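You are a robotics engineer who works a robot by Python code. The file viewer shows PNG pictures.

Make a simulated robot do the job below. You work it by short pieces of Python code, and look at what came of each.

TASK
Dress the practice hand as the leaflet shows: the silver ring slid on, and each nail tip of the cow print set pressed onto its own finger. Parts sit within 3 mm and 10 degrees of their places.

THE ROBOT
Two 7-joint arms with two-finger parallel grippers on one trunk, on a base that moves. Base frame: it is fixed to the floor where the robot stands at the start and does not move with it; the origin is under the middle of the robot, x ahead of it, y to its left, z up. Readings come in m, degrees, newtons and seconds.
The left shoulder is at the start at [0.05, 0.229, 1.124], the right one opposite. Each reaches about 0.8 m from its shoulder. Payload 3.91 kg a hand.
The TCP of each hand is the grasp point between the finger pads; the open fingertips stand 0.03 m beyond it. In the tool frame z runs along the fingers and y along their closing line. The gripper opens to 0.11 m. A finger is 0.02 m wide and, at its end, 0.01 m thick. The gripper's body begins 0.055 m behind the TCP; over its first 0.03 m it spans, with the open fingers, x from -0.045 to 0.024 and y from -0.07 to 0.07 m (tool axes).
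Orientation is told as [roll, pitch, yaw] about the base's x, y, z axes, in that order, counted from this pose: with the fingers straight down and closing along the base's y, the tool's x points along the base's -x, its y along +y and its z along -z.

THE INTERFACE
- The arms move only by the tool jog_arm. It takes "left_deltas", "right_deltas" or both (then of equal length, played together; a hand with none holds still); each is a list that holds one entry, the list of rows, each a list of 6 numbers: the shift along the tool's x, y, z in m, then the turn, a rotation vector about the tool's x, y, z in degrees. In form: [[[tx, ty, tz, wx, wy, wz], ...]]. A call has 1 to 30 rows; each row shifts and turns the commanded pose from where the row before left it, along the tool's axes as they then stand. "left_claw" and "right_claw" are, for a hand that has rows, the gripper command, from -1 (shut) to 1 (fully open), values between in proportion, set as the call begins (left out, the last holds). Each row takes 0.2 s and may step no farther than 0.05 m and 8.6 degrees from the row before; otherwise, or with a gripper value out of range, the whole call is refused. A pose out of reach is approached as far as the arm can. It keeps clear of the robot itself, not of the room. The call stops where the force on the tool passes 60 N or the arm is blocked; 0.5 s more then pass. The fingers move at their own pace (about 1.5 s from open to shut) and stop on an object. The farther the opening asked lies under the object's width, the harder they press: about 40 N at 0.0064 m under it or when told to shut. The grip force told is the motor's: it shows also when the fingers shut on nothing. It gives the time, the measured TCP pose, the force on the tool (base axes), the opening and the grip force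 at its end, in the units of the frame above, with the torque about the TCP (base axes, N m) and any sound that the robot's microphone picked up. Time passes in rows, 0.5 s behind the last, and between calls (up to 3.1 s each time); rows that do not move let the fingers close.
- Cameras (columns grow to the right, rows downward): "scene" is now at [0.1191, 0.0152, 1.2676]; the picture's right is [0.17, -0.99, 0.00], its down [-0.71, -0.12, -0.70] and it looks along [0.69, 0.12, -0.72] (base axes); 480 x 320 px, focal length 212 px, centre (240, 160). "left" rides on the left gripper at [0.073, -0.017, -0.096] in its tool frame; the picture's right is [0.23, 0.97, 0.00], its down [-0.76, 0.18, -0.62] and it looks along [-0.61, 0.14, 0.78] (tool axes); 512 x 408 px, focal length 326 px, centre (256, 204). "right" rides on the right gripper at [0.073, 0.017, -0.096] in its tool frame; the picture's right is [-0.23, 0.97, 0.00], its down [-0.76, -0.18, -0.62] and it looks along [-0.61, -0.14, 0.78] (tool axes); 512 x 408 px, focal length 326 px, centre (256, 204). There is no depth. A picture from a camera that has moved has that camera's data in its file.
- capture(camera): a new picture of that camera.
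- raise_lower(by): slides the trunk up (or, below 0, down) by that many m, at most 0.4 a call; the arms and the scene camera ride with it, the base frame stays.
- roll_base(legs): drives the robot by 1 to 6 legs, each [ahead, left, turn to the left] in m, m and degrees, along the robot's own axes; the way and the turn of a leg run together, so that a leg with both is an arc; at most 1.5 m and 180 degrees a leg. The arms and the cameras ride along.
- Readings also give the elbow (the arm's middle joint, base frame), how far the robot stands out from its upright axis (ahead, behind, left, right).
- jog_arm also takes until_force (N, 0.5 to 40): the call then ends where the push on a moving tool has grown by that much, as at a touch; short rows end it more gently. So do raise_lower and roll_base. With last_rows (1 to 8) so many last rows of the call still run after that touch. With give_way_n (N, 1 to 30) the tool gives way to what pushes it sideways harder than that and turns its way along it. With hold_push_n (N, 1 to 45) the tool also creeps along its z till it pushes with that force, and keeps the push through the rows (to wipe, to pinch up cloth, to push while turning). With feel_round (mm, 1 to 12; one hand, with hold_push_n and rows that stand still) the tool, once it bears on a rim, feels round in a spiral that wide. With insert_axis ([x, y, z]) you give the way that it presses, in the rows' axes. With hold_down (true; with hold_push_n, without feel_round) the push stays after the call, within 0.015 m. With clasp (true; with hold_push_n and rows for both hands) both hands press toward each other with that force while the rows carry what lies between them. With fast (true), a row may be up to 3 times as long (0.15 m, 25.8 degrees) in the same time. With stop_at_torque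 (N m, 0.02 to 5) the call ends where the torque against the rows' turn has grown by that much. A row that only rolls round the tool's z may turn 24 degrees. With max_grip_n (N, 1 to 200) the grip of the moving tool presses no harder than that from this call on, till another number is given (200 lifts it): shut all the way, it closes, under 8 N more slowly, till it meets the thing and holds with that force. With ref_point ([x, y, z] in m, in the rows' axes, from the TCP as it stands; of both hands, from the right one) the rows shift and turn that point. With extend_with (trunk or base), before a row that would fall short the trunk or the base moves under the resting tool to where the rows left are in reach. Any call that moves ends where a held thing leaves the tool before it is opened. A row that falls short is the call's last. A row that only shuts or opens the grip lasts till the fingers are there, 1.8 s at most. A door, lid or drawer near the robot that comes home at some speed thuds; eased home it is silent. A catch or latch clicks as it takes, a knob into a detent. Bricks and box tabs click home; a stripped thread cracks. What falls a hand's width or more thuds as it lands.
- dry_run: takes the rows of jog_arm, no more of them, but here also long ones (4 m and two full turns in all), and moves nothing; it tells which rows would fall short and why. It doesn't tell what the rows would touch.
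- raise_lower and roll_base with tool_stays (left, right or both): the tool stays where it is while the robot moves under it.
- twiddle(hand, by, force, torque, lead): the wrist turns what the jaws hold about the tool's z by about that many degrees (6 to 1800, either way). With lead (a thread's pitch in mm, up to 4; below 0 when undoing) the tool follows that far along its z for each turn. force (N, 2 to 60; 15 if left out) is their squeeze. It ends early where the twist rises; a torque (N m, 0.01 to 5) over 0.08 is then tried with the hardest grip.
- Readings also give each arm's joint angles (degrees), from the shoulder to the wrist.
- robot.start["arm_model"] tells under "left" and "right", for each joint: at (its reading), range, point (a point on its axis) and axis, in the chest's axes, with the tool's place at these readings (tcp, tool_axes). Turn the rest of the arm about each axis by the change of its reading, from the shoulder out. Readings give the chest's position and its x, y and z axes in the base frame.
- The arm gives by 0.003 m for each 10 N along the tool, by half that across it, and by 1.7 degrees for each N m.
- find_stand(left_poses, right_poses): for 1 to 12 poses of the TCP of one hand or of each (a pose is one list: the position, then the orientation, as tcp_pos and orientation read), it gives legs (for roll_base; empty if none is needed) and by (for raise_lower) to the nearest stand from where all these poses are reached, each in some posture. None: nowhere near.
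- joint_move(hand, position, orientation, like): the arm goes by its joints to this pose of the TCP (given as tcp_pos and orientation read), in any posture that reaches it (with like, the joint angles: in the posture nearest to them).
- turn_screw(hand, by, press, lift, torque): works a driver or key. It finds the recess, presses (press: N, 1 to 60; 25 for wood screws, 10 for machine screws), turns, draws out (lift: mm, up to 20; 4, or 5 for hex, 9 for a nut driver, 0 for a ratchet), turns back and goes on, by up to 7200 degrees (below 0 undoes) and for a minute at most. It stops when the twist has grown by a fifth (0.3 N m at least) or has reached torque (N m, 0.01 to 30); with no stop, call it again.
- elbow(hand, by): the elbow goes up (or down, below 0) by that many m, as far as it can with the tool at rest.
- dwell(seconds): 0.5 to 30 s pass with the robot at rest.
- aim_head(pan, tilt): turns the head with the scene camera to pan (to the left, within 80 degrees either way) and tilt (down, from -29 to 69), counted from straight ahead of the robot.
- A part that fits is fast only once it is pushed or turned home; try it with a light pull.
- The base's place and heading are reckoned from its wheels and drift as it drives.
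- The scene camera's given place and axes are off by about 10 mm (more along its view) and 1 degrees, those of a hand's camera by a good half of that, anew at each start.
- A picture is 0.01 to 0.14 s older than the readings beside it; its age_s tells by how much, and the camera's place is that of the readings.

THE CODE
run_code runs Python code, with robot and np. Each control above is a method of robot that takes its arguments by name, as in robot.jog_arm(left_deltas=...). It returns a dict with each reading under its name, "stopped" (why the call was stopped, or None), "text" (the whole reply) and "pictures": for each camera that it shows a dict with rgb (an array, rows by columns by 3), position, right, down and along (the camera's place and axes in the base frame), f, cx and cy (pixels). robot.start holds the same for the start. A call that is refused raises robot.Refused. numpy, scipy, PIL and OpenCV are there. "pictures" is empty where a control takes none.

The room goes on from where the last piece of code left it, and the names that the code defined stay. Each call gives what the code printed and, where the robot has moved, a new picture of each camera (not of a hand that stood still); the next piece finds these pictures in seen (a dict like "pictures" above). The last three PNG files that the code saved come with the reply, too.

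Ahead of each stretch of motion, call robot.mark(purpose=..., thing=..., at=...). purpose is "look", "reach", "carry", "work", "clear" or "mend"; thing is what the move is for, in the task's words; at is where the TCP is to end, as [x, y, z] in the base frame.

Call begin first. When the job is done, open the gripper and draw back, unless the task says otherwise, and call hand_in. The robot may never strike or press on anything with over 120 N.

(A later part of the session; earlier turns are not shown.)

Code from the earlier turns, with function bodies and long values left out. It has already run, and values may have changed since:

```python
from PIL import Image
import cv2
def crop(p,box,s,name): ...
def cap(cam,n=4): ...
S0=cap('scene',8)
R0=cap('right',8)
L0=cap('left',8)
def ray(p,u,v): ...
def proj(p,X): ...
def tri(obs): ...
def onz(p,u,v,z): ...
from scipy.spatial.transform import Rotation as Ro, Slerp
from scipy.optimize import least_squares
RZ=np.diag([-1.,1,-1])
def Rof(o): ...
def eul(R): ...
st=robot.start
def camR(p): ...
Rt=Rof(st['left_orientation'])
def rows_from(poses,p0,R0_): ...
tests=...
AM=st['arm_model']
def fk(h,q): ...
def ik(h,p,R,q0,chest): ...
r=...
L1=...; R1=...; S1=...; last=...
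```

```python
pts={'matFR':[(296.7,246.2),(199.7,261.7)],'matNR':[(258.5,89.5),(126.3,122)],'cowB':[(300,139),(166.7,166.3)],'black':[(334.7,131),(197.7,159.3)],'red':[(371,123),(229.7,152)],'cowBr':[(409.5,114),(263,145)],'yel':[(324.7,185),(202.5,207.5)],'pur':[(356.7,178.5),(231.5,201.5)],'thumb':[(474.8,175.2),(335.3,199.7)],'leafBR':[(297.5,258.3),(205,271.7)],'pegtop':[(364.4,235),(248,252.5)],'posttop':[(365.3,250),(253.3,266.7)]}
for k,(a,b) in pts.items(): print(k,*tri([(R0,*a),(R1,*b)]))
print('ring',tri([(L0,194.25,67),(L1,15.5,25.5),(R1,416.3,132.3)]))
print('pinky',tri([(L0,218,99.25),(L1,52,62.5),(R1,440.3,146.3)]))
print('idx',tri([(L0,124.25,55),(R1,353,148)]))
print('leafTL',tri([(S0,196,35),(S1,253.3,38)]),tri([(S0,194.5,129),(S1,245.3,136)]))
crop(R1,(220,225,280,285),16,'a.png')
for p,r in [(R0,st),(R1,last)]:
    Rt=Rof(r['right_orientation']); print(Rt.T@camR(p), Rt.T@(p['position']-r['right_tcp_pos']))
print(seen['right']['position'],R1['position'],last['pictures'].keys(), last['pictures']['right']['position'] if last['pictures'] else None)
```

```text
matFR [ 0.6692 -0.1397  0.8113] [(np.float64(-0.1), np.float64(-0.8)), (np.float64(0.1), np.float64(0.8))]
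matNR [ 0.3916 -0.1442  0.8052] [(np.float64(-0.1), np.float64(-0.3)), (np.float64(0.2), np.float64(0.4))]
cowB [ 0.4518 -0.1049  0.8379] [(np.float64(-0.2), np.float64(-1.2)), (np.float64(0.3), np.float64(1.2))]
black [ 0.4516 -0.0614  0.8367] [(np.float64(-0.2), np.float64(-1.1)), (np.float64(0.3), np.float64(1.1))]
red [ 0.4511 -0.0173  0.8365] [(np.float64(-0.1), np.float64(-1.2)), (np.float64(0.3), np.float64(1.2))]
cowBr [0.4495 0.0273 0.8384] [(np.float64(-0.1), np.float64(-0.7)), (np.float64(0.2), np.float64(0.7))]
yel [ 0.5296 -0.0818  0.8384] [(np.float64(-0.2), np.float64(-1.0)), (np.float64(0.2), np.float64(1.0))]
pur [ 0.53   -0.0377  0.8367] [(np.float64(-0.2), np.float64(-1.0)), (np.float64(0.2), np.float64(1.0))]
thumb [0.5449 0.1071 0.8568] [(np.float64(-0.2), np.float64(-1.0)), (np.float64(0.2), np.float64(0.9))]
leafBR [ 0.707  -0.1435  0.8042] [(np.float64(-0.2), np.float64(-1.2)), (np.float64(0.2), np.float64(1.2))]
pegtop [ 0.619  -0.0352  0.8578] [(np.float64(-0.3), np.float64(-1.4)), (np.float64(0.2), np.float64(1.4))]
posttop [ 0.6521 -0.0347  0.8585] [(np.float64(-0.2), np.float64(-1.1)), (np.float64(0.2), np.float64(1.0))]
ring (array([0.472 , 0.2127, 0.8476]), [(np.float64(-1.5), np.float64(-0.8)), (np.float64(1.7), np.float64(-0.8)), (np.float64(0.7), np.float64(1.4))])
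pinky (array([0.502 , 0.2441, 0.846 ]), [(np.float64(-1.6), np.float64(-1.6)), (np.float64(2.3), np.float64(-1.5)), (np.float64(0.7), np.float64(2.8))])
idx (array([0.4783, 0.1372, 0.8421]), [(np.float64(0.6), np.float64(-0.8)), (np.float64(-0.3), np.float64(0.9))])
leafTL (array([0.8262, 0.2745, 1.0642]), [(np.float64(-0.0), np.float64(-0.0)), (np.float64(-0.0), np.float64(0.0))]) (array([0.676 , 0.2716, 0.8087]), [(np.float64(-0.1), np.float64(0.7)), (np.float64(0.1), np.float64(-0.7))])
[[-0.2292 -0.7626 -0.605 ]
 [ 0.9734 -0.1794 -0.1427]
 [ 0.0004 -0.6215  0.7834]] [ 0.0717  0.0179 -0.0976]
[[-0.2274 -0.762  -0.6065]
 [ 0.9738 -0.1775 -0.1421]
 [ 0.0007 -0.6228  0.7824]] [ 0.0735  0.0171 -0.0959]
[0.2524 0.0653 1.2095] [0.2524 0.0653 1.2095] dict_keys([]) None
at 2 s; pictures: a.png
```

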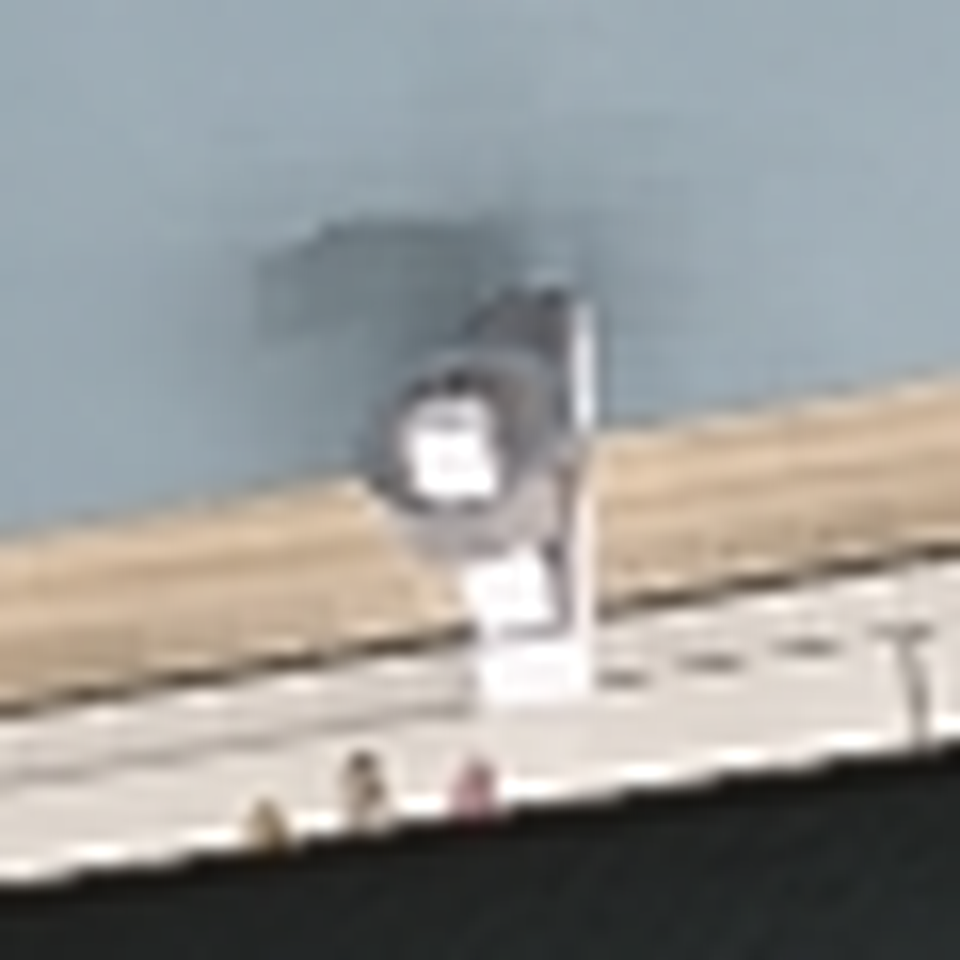

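```python
CMD=[np.array([0.3259,0.0480,1.1135]),Rof([0.05,0,-0.25])]
LOG=[]
def claw(w): return float(np.clip(w/0.055-1,-1,1))
def brief(r):
    print('t',r['time'],'stop',r['stopped'],'| tcp',r['right_tcp_pos'],r['right_orientation'],'F',r['right_contact_force'],'T',r['right_ft_torque'],'open',r['right_opening'],'gf',r['right_gripper_force'])
    known=set(st.keys())|{'taken'}
    ex={k:v for k,v in r.items() if k not in known}
    if ex: print('   ',ex)
def path(way,step=0.03,astep=5.,blend=0.0,nmin=1):
    # way: list of (pos,R); flowing path with eased ends
    P=[CMD[0]]+[np.array(w[0],float) for w in way];Rs=[CMD[1]]+[w[1] for w in way]
    L=[max(np.linalg.norm(P[i+1]-P[i])/step,np.degrees(Ro.from_matrix(Rs[i].T@Rs[i+1]).magnitude())/astep,1e-6) for i in range(len(way))]
    s=np.r_[0,np.cumsum(L)];n=int(min(30,max(nmin,np.ceil(s[-1]*1.2))))
    u=np.arange(1,n+1)/n;u=(0.45*u+0.55*(3*u**2-2*u**3))*s[-1];u[-1]=s[-1]
    sl=Slerp(s,Ro.from_matrix(Rs));P=np.array(P)
    def at(x): return np.array([np.interp(x,s,P[:,k]) for k in range(3)])
    out=[]
    for x in u:
        b=min(blend,x,s[-1]-x)
        out.append((np.mean([at(x+d) for d in np.linspace(-b,b,9)],0),sl(x).as_matrix()))
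    return out
def go(way,w=None,step=0.03,astep=5.,blend=0.0,nmin=1,hold=0,**kw):
    global last
    ps=path(way,step,astep,blend,nmin);rows=rows_from(ps,*CMD)+[[0.]*6]*hold
    if w is not None: kw['right_claw']=claw(w)
    last=robot.jog_arm(right_deltas=[rows],**kw);brief(last)
    if last['stopped'] is None: CMD[0],CMD[1]=ps[-1]
    else: CMD[0],CMD[1]=np.array(last['right_tcp_pos']),ps[-1][1]
    print('   cmd',CMD[0],eul(CMD[1]).round(2));LOG.append((CMD[0].copy(),CMD[1].copy(),last))
    return last
V={}
def view(name,n=5):
    p=cap('right',n);p['tcp']=np.array(last['right_tcp_pos']);p['ori']=np.array(last['right_orientation']);p['cmd']=(CMD[0].copy(),CMD[1].copy());p['open']=last['right_opening'];p['q']=last['right_joint angles'];p['chest']=last['chest position'];V[name]=p
    Rt=Rof(p['ori']);print('mount rd',Rt.T@(p['position']-p['tcp']),'cmd',CMD[1].T@(p['position']-CMD[0]))
    return p
view('R1')
robot.mark(purpose='reach',thing='silver ring',at=[0.45,0.01,1.01])
go([([0.45,0.01,1.01],Rof([0,-30,0]))],w=0.07)
p=view('R2')
Image.fromarray(p['rgb'][:300][::-1,::-1]).resize((1536,900),Image.LANCZOS).save('a.png')
```

```text
mount rd [ 0.0735  0.0171 -0.0959] cmd [ 0.0736  0.0171 -0.096 ]
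t 4.6 stop None | tcp [0.4483, 0.0095, 1.0121] [0.1, -29.9, 0.2] F [-0.1, 0.0, 0.2] T [-0.01, 0.0, 0.01] open 0.0702 gf 0.0
    {"right joints allow a turn about the tool's z of": [290.0, -70.0]}
   cmd [0.45 0.01 1.01] [  0. -30.   0.]
mount rd [ 0.0731  0.0176 -0.0934] cmd [ 0.0734  0.0166 -0.0963]
at 5 s; pictures: scene, right, a.png
```

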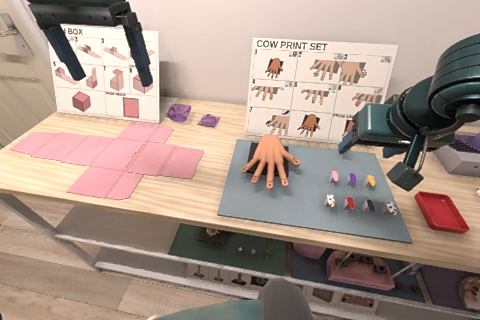

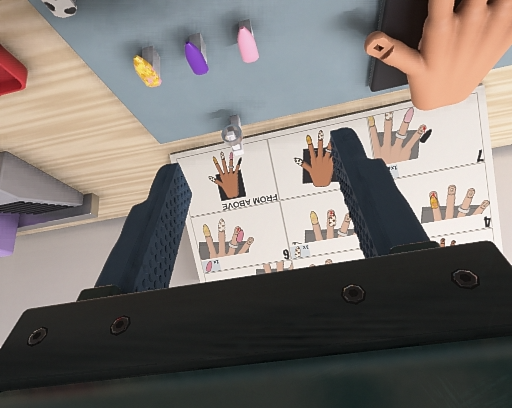

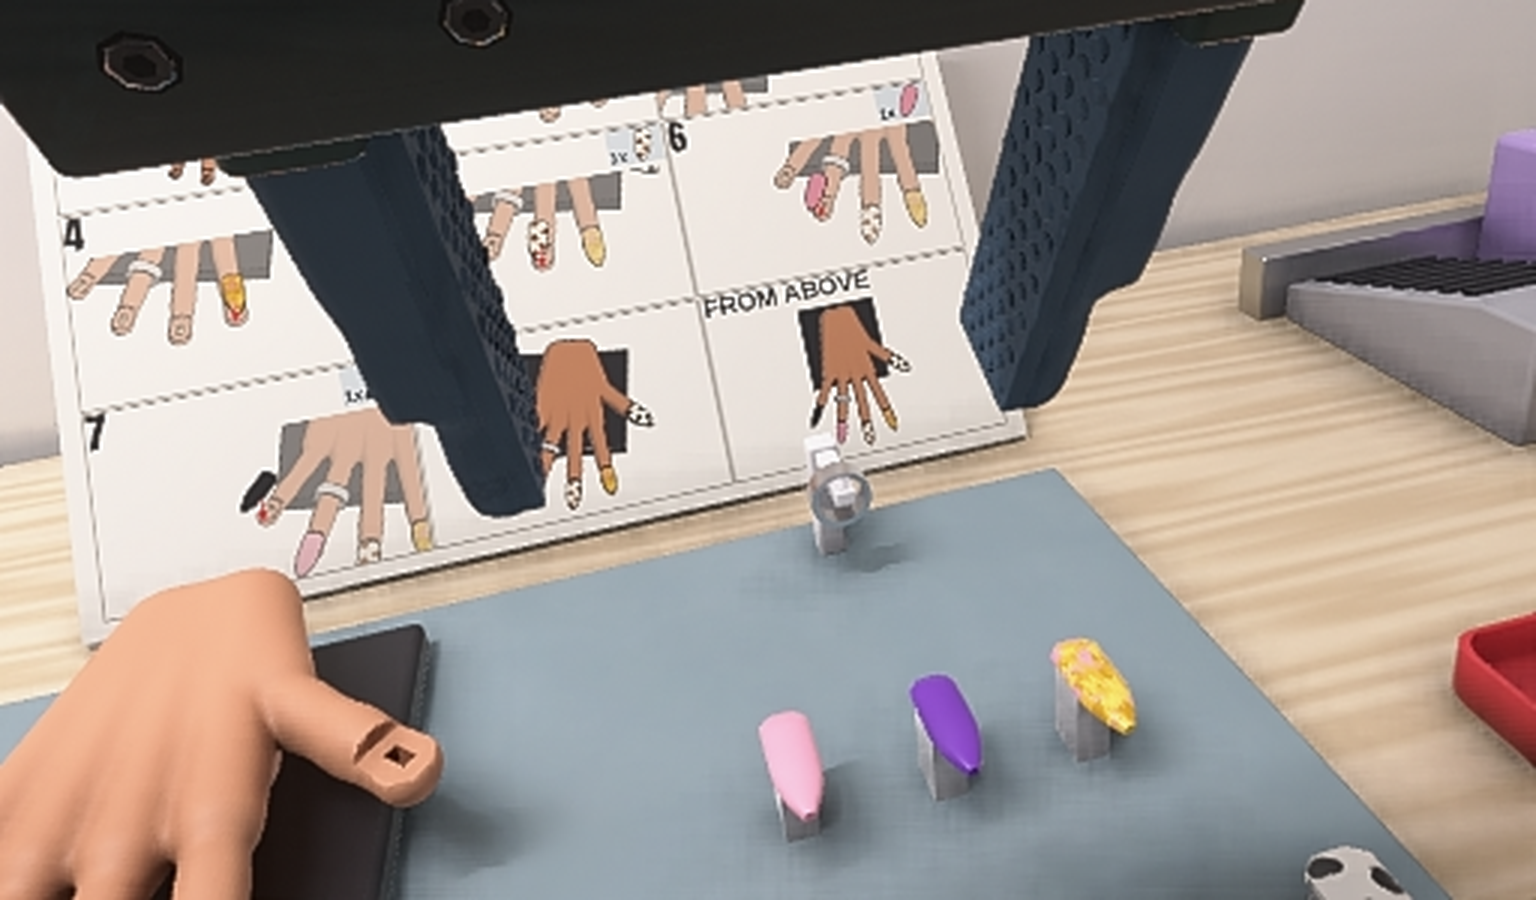

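```python
from PIL import ImageDraw
def tile(p,c,hw=20,s=12,gam=1.,marks=None,lines=None,hh=None):
    hh=hh or hw
    x0,y0=int(round(c[0]))-hw,int(round(c[1]))-hh
    a=(255*(p['rgb']/255.)**gam).astype(np.uint8)
    im=Image.fromarray(a).crop((x0,y0,x0+2*hw,y0+2*hh)).resize((2*hw*s,2*hh*s),Image.BICUBIC);d=ImageDraw.Draw(im)
    g=5 if s>=10 else (10 if s>=5 else 20)
    for x in range(x0,x0+2*hw):
        if x%g==0: d.line([((x-x0)*s,0),((x-x0)*s,8)],fill=(255,255,0));d.text(((x-x0)*s+2,8),str(x),fill=(255,255,0))
    for y in range(y0,y0+2*hh):
        if y%g==0: d.line([(0,(y-y0)*s),(8,(y-y0)*s)],fill=(255,255,0));d.text((10,(y-y0)*s-4),str(y),fill=(255,255,0))
    for x in range(x0,x0+2*hw):
        for y in range(y0,y0+2*hh):
            if x%g==0 and y%g==0: d.rectangle([(x-x0)*s-1,(y-y0)*s-1,(x-x0)*s,(y-y0)*s],fill=(255,255,0))
    for m in (marks if marks is not None else []):
        u,v=(m[0]-x0)*s,(m[1]-y0)*s;d.line([(u-5,v),(u+5,v)],fill=(0,255,0));d.line([(u,v-5),(u,v+5)],fill=(0,255,0))
    cols=[(0,255,0),(255,0,0),(0,255,255),(255,0,255),(0,0,255)]
    for i,l in enumerate(lines or []):
        d.line([((m[0]-x0)*s,(m[1]-y0)*s) for m in l],fill=cols[i%5])
    return im
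def sheet(ims,name,nc=None):
    nc=nc or len(ims);w=max(i.width for i in ims)+4;h=max(i.height for i in ims)+4;nr=-(-len(ims)//nc)
    o=Image.new('RGB',(w*nc,h*nr))
    for k,i in enumerate(ims): o.paste(i,((k%nc)*w,(k//nc)*h))
    o.save(name)
Mt=np.array([0.073,0.017,-0.096]);MR=Ro.from_matrix(np.mean([V[k]['cmd'][1].T@camR(V[k]) for k in V],0)).as_matrix();print(MR)
def toolcam(t,R): return dict(position=t,right=R[:,0],down=R[:,1],along=R[:,2],f=326.3,cx=256.,cy=204.)
TC=toolcam(Mt,MR)
ims=[]
for k in ['R1','R2']:
    for sg in (-1,1):
        y=sg*V[k]['open']/2
        m=proj(TC,np.array([[.01,y,.03],[-.01,y,.03],[.01,y+sg*.01,.03]]));print(m.round(1).tolist())
        ims.append(tile(V[k],m.mean(0)+[0,5],30,10,0.55,m))
sheet(ims,'a.png',2)
sheet([tile(V['R2'],(233,133),25,20)],'b.png')
```

```text
[[-0.2271 -0.7622 -0.6062]
 [ 0.9739 -0.1781 -0.1409]
 [-0.0005 -0.6224  0.7827]]
[[132.0, 164.9], [150.8, 199.2], [111.8, 169.2]]
[[383.1, 111.8], [382.7, 154.2], [408.9, 106.3]]
[[173.4, 156.2], [189.3, 191.7], [152.4, 160.6]]
[[333.4, 122.3], [337.2, 163.0], [358.2, 117.0]]
at 5 s; pictures: a.png, b.png
```

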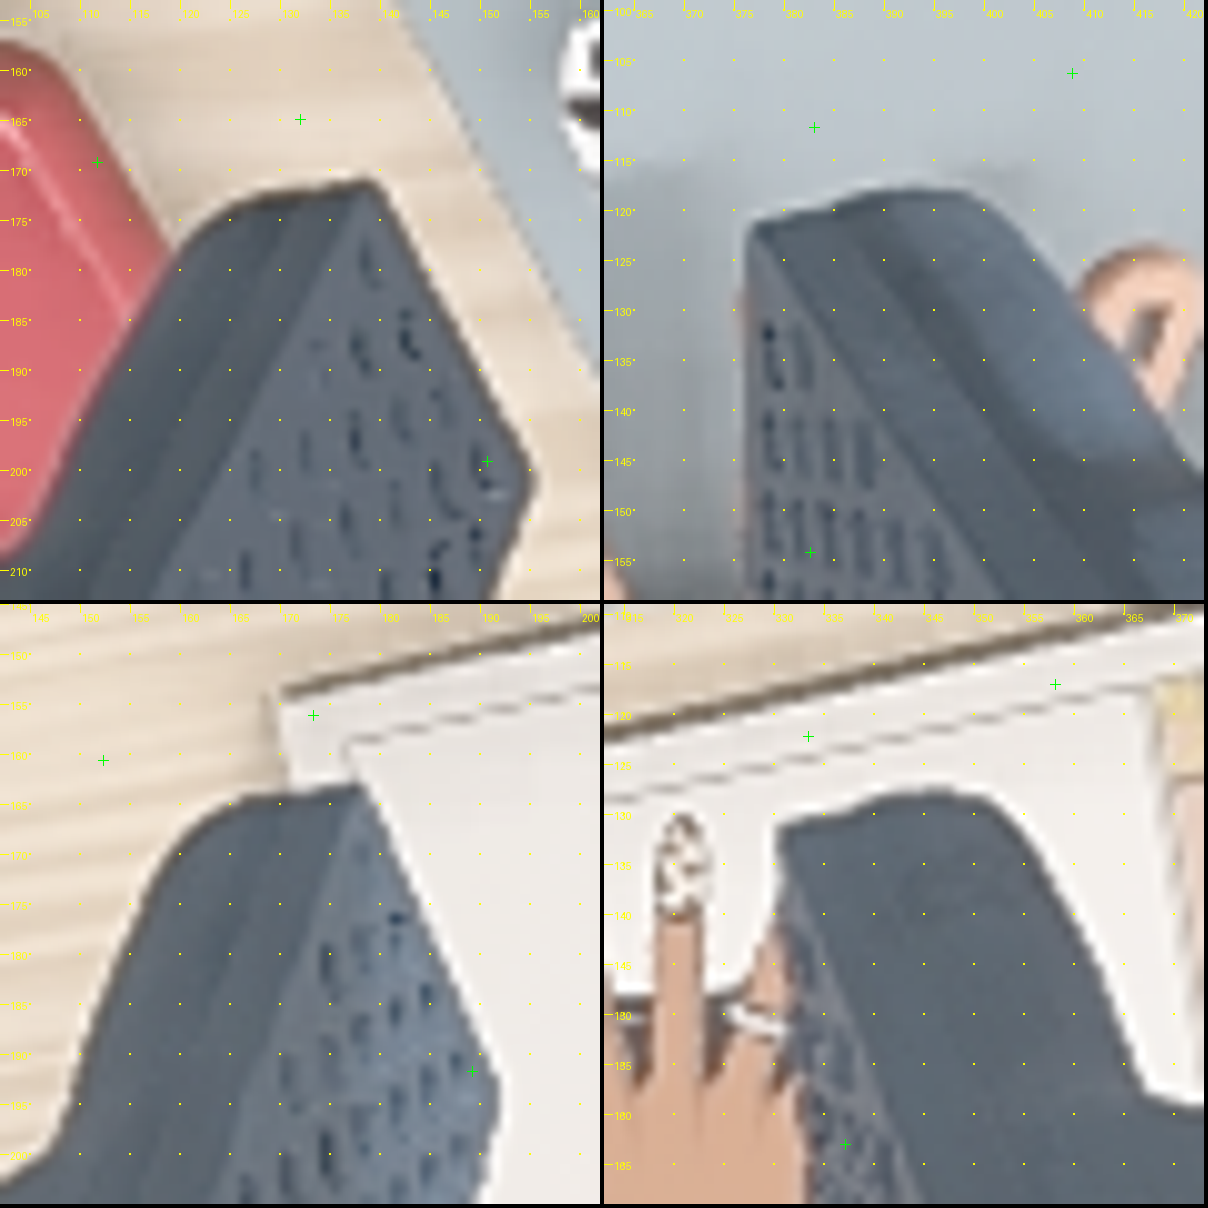

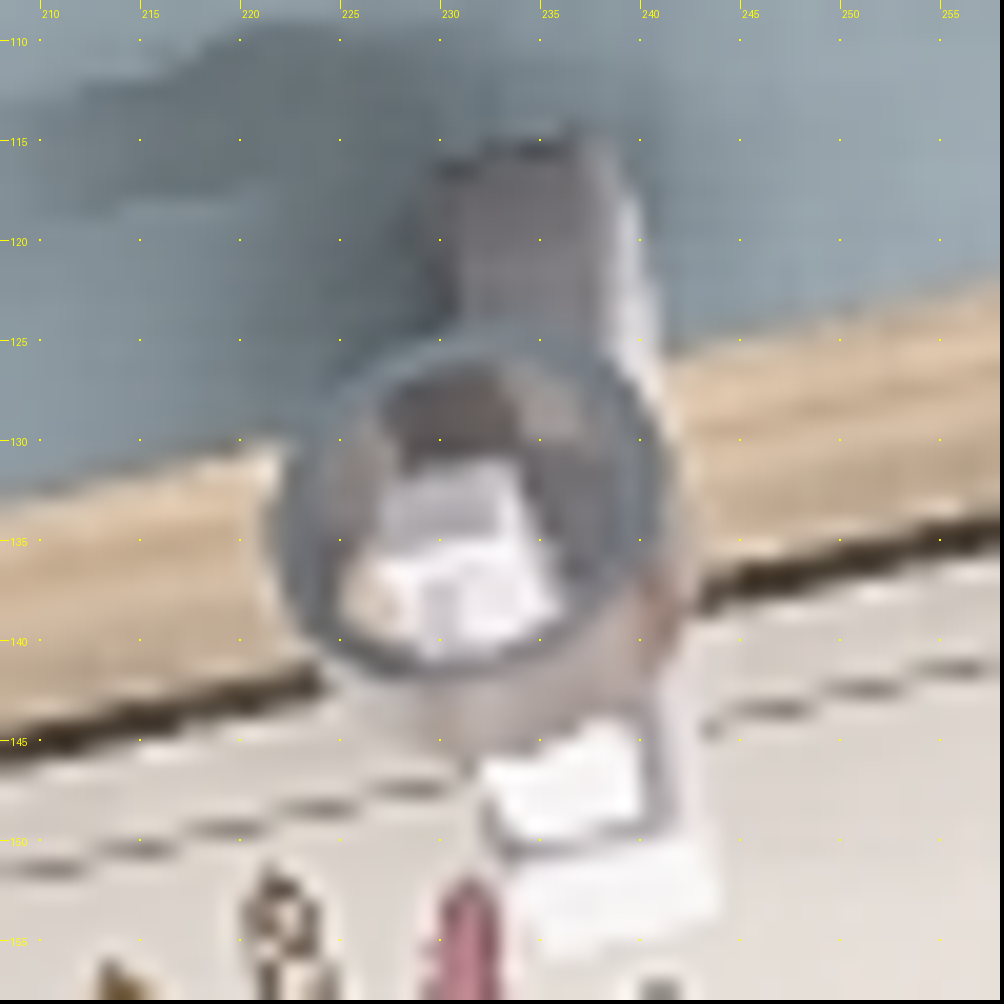

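```python
print(tri([(R0,363.8,233.8),(R1,248.2,252.3),(V['R2'],231.5,133.2)]))
robot.mark(purpose='reach',thing='silver ring',at=[0.555,-0.028,0.925])
go([([0.555,-0.028,0.925],Rof([0,-30,0]))],w=0.044)
p=view('R3')
Image.fromarray(p['rgb'][:300][::-1,::-1]).resize((1536,900),Image.LANCZOS).save('a.png')
```

```text
(array([ 0.6211, -0.0344,  0.8553]), [(np.float64(0.4), np.float64(-0.5)), (np.float64(0.8), np.float64(1.2)), (np.float64(-1.8), np.float64(-1.0))])
t 6.2 stop None | tcp [0.554, -0.0289, 0.9253] [0.1, -29.8, 0.2] F [0.2, -0.4, 0.1] T [-0.03, 0.03, 0.03] open 0.0439 gf 0.0
    {"right joints allow a turn about the tool's z of": [330.0, -60.0]}
   cmd [ 0.555 -0.028  0.925] [  0. -30.   0.]
mount rd [ 0.073   0.0178 -0.0951] cmd [ 0.0734  0.0163 -0.0962]
at 6 s; pictures: scene, right, a.png
```

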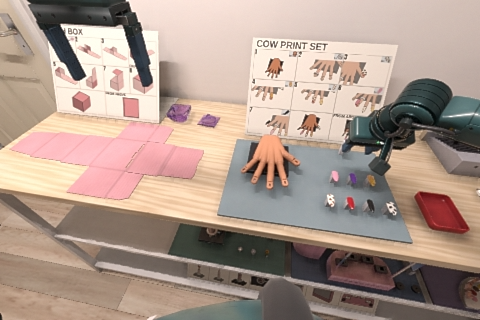

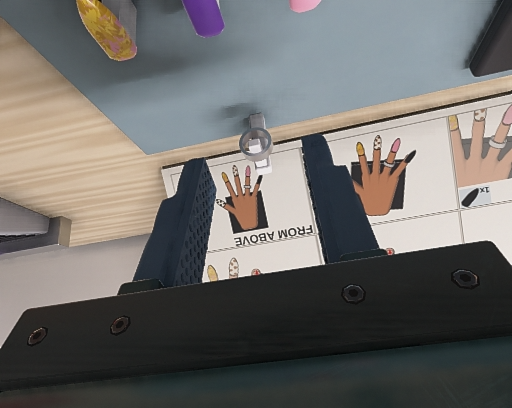

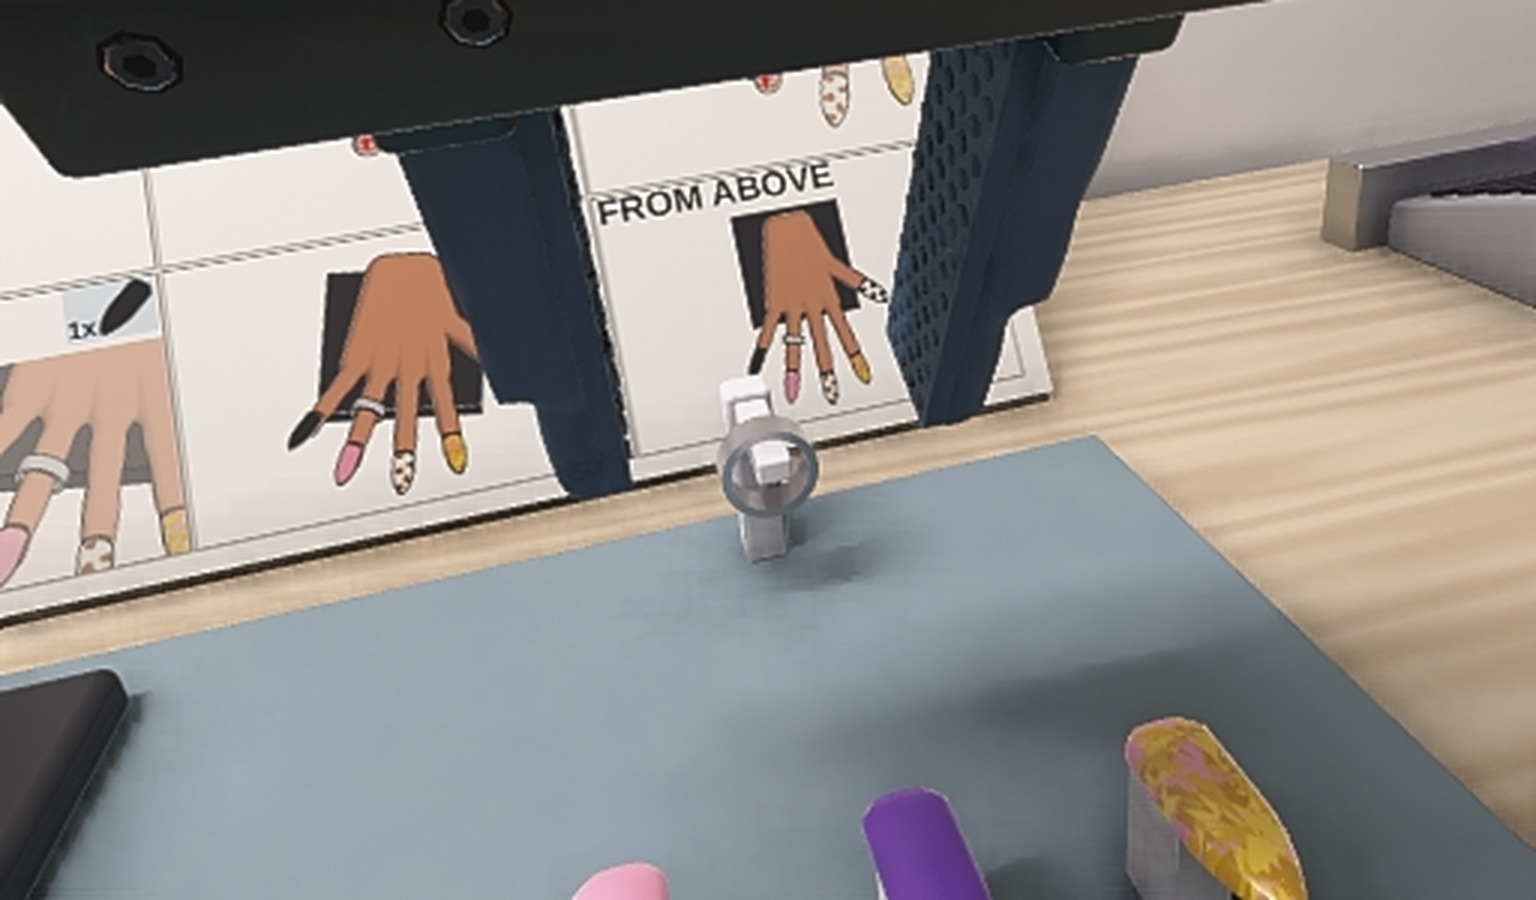

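```python
V['R0']=dict(R0,open=0.1099)
CAL=dict(t=np.zeros(3),r=np.zeros(3),f=326.3,k=0.,c=np.zeros(2));DV={}
def toolpose(name,dv=None):
    p=V[name];R=Ro.from_matrix(camR(p)).as_matrix()@MR.T;t=p['position']-R@Mt
    d=DV.get(name,np.zeros(6)) if dv is None else dv
    return t+d[:3],Ro.from_rotvec(d[3:]).as_matrix()@R
def cam(name,cal=None,dv=None,pose=None):
    cal=cal or CAL
    t,R=pose if pose is not None else ((np.zeros(3),np.eye(3)) if name=='tool' else toolpose(name,dv))
    return dict(o=t+R@(Mt+cal['t']),R=R@MR@Ro.from_rotvec(cal['r']).as_matrix(),f=cal['f'],k=cal['k'],c=np.array([256.,204])+cal['c'])
def pj(c,X):
    d=(np.asarray(X)-c['o'])@c['R'];x=d[...,:2]/d[...,2:];r2=np.minimum((x**2).sum(-1,keepdims=True),1.5)
    return c['c']+c['f']*x*(1+c['k']*r2)
def ry(c,uv):
    xd=(np.asarray(uv,float)-c['c'])/c['f'];x=xd.copy()
    for i in range(12): x=xd/(1+c['k']*(x**2).sum(-1,keepdims=True))
    d=np.concatenate([x,np.ones(x.shape[:-1]+(1,))],-1)@c['R'].T
    return d/np.linalg.norm(d,axis=-1,keepdims=True)
def onpl(c,uv,p0,n=(0,0,1)):
    if np.isscalar(p0): p0=np.array(n)*p0
    d=ry(c,uv);return c['o']+d*(((np.array(p0)-c['o'])@n)/(d@np.array(n)))[...,None]
def tr(obs):
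    A=np.zeros((3,3));b=np.zeros(3)
    for n,uv in obs.items():
        c=cam(n);d=ry(c,uv);M=np.eye(3)-np.outer(d,d);A+=M;b+=M@c['o']
    X=np.linalg.solve(A,b)
    s=least_squares(lambda X:np.concatenate([pj(cam(n),X)-uv for n,uv in obs.items()]),X)
    return s.x,s.fun.round(1)
def rect(name,o,eu,ev,nu,nv,res,img=None):
    U,W=np.meshgrid(np.arange(nu),np.arange(nv));X=np.array(o)+res*(U[...,None]*np.array(eu)+W[...,None]*np.array(ev))
    c=cam(name);uv=(pj(c,X)-0.5).astype(np.float32);uv[((X-c['o'])@c['R'][:,2])<0.02]=-10
    return cv2.remap(V[name]['rgb'] if img is None else img,uv[...,0],uv[...,1],cv2.INTER_CUBIC),X
a=np.radians(20)
sheet([Image.fromarray(rect(n,np.array([0.71,0.3,0.8])+0.2*np.array([np.sin(a),0,np.cos(a)]),[0,-1,0],[-np.sin(a),0,-np.cos(a)],960,440,0.0005)[0]) for n in ['R2','R3']],'a.png',1)
FP={'matFR':[0.669,-0.140,0.806],'matNR':[0.3916,-0.1442,0.8052],'leafBR':[0.707,-0.1435,0.8042],'thumb':[0.5449,0.1071,0.8568],'post':[0.6521,-0.0347,0.8585]}
sheet([tile(V[n],pj(cam(n),X),16,10) for X in FP.values() for n in ['R0','R1','R2','R3']],'b.png',4)
```

```text
at 6 s; pictures: a.png, b.png
```

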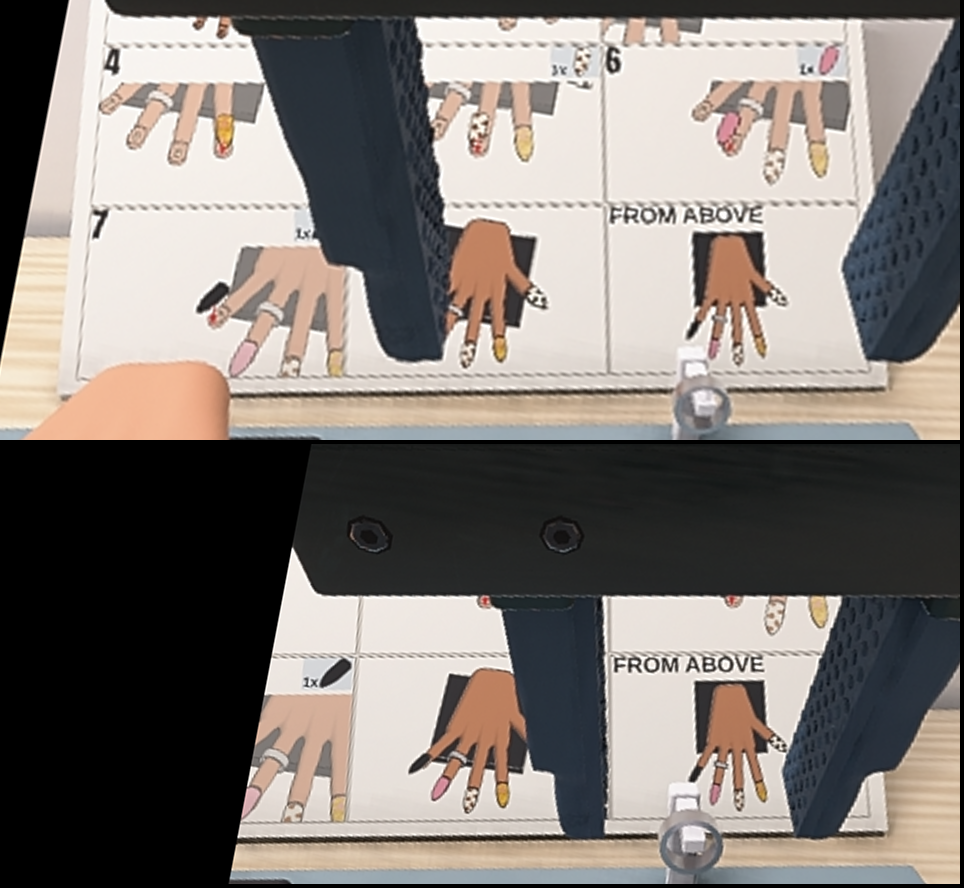

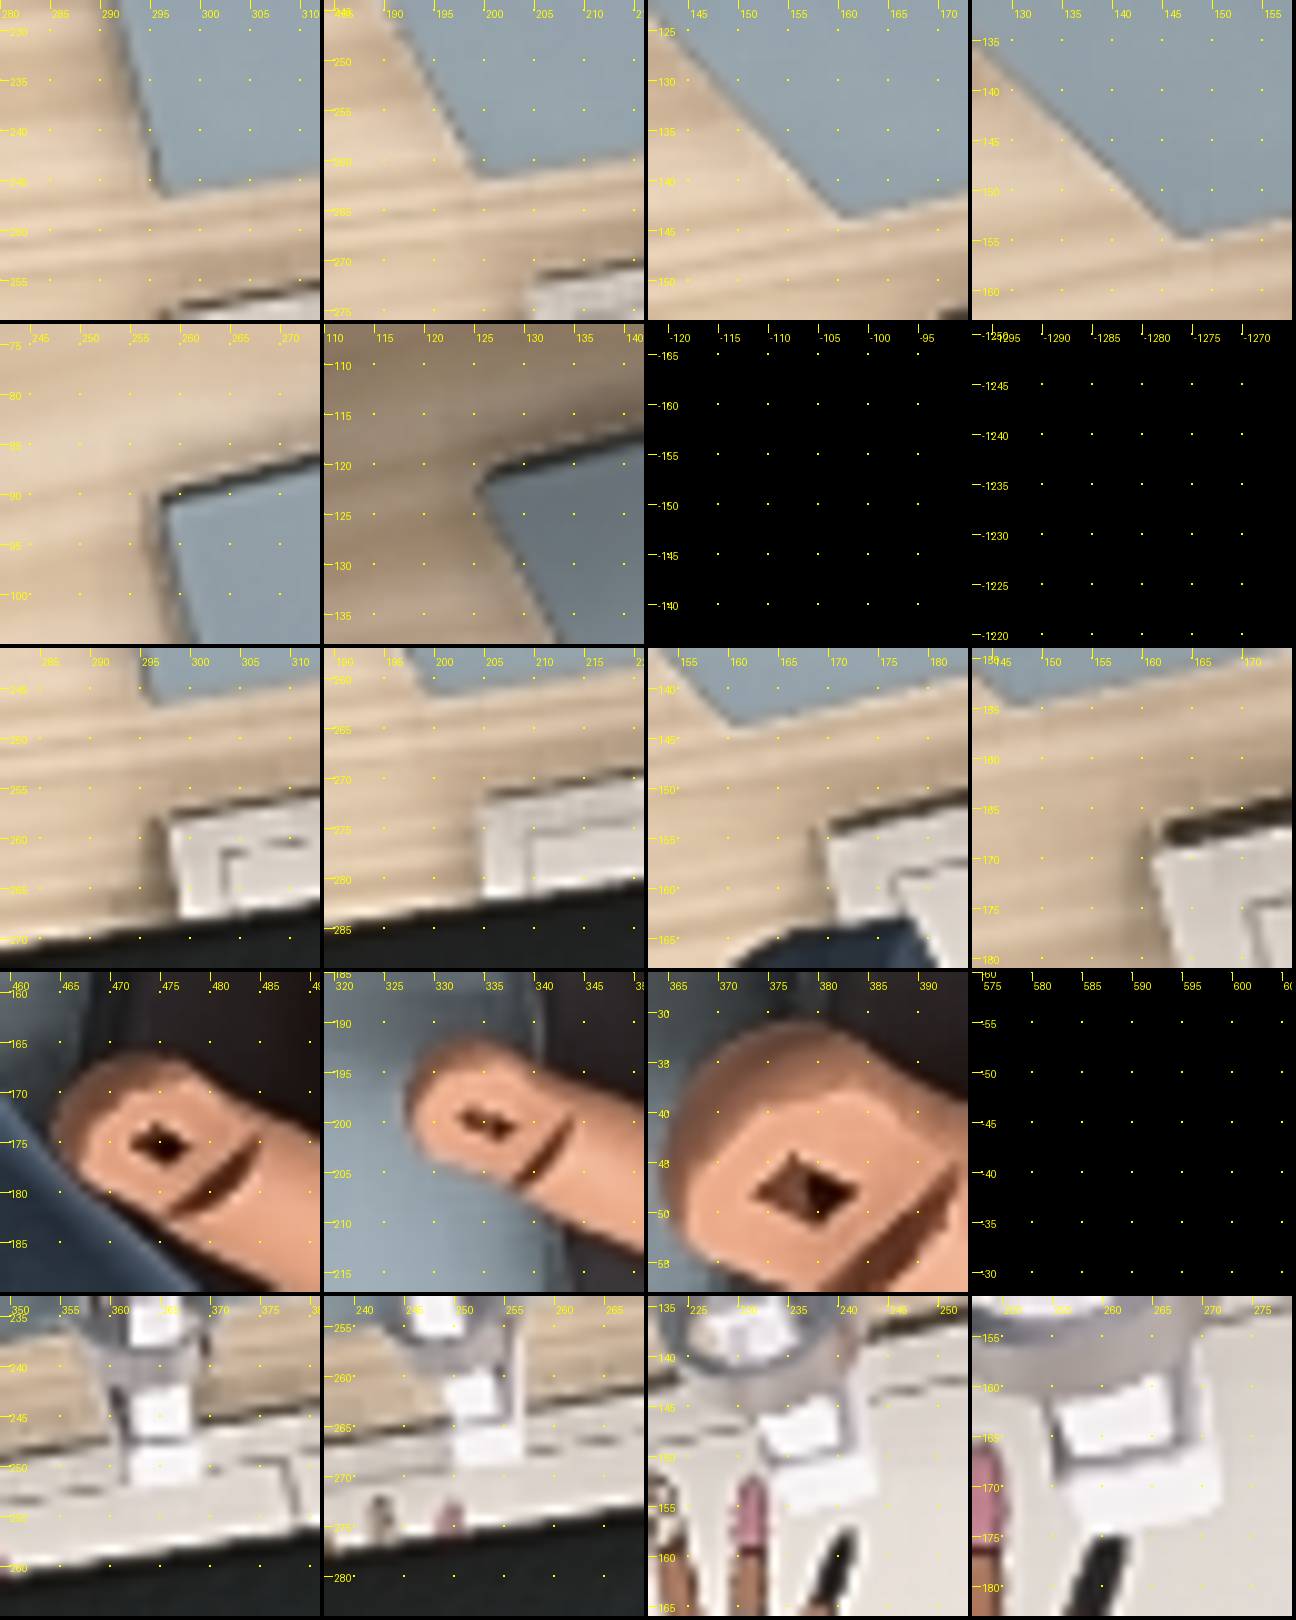

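```python
from scipy.ndimage import map_coordinates, gaussian_filter, gaussian_filter1d
PT={'matFR':dict(R0=(295.8,247.0),R1=(198.9,262.1),R2=(160.2,144.1),R3=(146.8,155.1)),
'matNR':dict(R0=(258.3,90.8),R1=(125.8,122.0)),
'leafBR':dict(R0=(297.7,258.4),R1=(204.5,272.4),R2=(169.5,154.9),R3=(161.0,169.1)),
'leafIn':dict(R0=(303.4,261.5),R1=(208.9,275.6),R2=(176.4,158.9),R3=(170.5,174.6)),
'thumb':dict(R0=(475.0,175.2),R1=(335.2,200.2),R2=(378.7,47.8)),
'post':dict(R0=(365.3,249.5),R1=(253.4,267.0),R2=(238.8,152.8),R3=(264.3,170.3))}
LEV=np.array([-np.sin(a),0,-np.cos(a)]);LO=np.array([0.71,0.3,0.8])-0.2*LEV;LEU=np.array([0,-1.,0])
def match(X,ref,others,eu,ev,res=0.0005,h=18,sr=16,thr=0.85):
    eu,ev=np.array(eu,float),np.array(ev,float)
    T=rect(ref,X-h*res*(eu+ev),eu,ev,2*h+1,2*h+1,res)[0];o={ref:tuple(pj(cam(ref),X))}
    T=cv2.GaussianBlur(T,(0,0),1.)
    for n in others:
        I=cv2.GaussianBlur(rect(n,X-(h+sr)*res*(eu+ev),eu,ev,2*(h+sr)+1,2*(h+sr)+1,res)[0],(0,0),1.)
        m=cv2.matchTemplate(I,T,cv2.TM_CCOEFF_NORMED);j,i=np.unravel_index(m.argmax(),m.shape)
        if m[j,i]<thr or min(i,j)==0 or max(i,j)==2*sr: continue
        di=(m[j,i-1]-m[j,i+1])/2/(m[j,i-1]-2*m[j,i]+m[j,i+1]);dj=(m[j-1,i]-m[j+1,i])/2/(m[j-1,i]-2*m[j,i]+m[j+1,i])
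        o[n]=tuple(pj(cam(n),X+res*((i+di-sr)*eu+(j+dj-sr)*ev)))
    return o
for i,(u,v) in enumerate([(635,220),(700,232),(755,228),(758,298),(703,300),(755,347),(502,350),(476,355),(505,320),(270,312),(292,362),(336,360),(777,182),(490,230),(285,252)]):
    o=match(LO+0.0005*(u*LEU+v*LEV),'R3',['R2'],LEU,LEV,h=14)
    if len(o)>1: PT['lf%d'%i]=o
print(list(PT))
def samp(img,uv): return np.stack([map_coordinates(img[...,k].astype(float),[uv[...,1]-.5,uv[...,0]-.5],order=1,mode='nearest') for k in range(3)],-1)
def edge(name,a,b,n=12,sr=4,wt=(1,0,-1),al=3):
    a,b=np.array(a,float),np.array(b,float);t=(b-a)/np.linalg.norm(b-a);nn=np.array([-t[1],t[0]]);s=np.arange(-sr,sr+.01,.1);out=[]
    for f in np.linspace(0,1,n):
        c=a+f*(b-a);uv=c+s[:,None,None]*nn+np.arange(-al,al+.1,.5)[None,:,None]*t
        pr=samp(V[name]['rgb'],uv).mean(1)@np.array(wt,float);g=np.abs(gaussian_filter1d(pr,7,order=1));out.append(c+s[g.argmax()]*nn)
    return np.array(out)
LN={'far':dict(R0=edge('R0',(302,246),(345,238.7),4),R1=np.r_[edge('R1',(205,261),(236,257),3),edge('R1',(265,250.5),(335,238),6)],R2=np.r_[edge('R2',(168,142),(215,131.5),4),edge('R2',(250,123.7),(400,89.5),10)],R3=np.r_[edge('R3',(155,153),(232,136.5),6),edge('R3',(280,125.5),(505,76),14)]),
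'right':dict(R0=edge('R0',(260,98),(294,240),10),R1=np.r_[edge('R1',(128,127),(148,165),4),edge('R1',(162,191),(196,256),6)],R2=edge('R2',(35,8),(154,138),12),R3=edge('R3',(6,18),(140,148),12))}
for k in LN:
    for n,e in LN[k].items():
        c=e.mean(0);vv=np.linalg.svd(e-c)[2];print(k,n,((e-c)@vv[1]).round(2))
ims=[]
for k in ['R1','R2','R3']:
    for sg in (-1,1):
        y=sg*V[k]['open']/2
        m=proj(TC,np.array([[.008,y*.95,.03],[-.01,y*.95,.03]]))
        ims+= [tile(V[k],m[0]+[0,3],14,12,0.55),tile(V[k],m[1]+[0,3],14,12,0.55)]
sheet(ims,'a.png',4)
sheet([tile(V['R3'],(256,145),25,20)],'b.png')
```

```text
['matFR', 'matNR', 'leafBR', 'leafIn', 'thumb', 'post', 'lf0', 'lf1', 'lf2', 'lf3', 'lf4', 'lf5', 'lf6', 'lf7', 'lf8', 'lf9', 'lf10', 'lf11', 'lf12', 'lf13', 'lf14']
far R0 [ 0.07 -0.06 -0.09  0.08]
far R1 [ 0.   -0.03  0.05 -0.01  0.01  0.02 -0.06 -0.05  0.07]
far R2 [ 0.07  0.    0.03 -0.04 -0.06 -0.   -0.05  0.01 -0.03  0.02 -0.02  0.03 -0.01  0.05]
far R3 [-0.04 -0.03 -0.02 -0.    0.01  0.02  0.04  0.04  0.03  0.03 -0.07  0.02  0.02  0.02  0.01  0.01 -0.09  0.    0.   -0.  ]
right R0 [ 0.06 -0.11  0.01  0.04 -0.03 -0.01  0.02  0.05  0.07 -0.1 ]
right R1 [ 0.02 -0.01 -0.03  0.05 -0.07  0.05 -0.03 -0.01  0.    0.02]
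right R2 [-0.01 -0.06 -0.   -0.05  0.1   0.05  0.    0.05  0.   -0.05  0.01 -0.04]
right R3 [ 0.01 -0.01 -0.02 -0.03  0.06 -0.05  0.04  0.02  0.01  0.   -0.01 -0.02]
at 6 s; pictures: a.png, b.png
```

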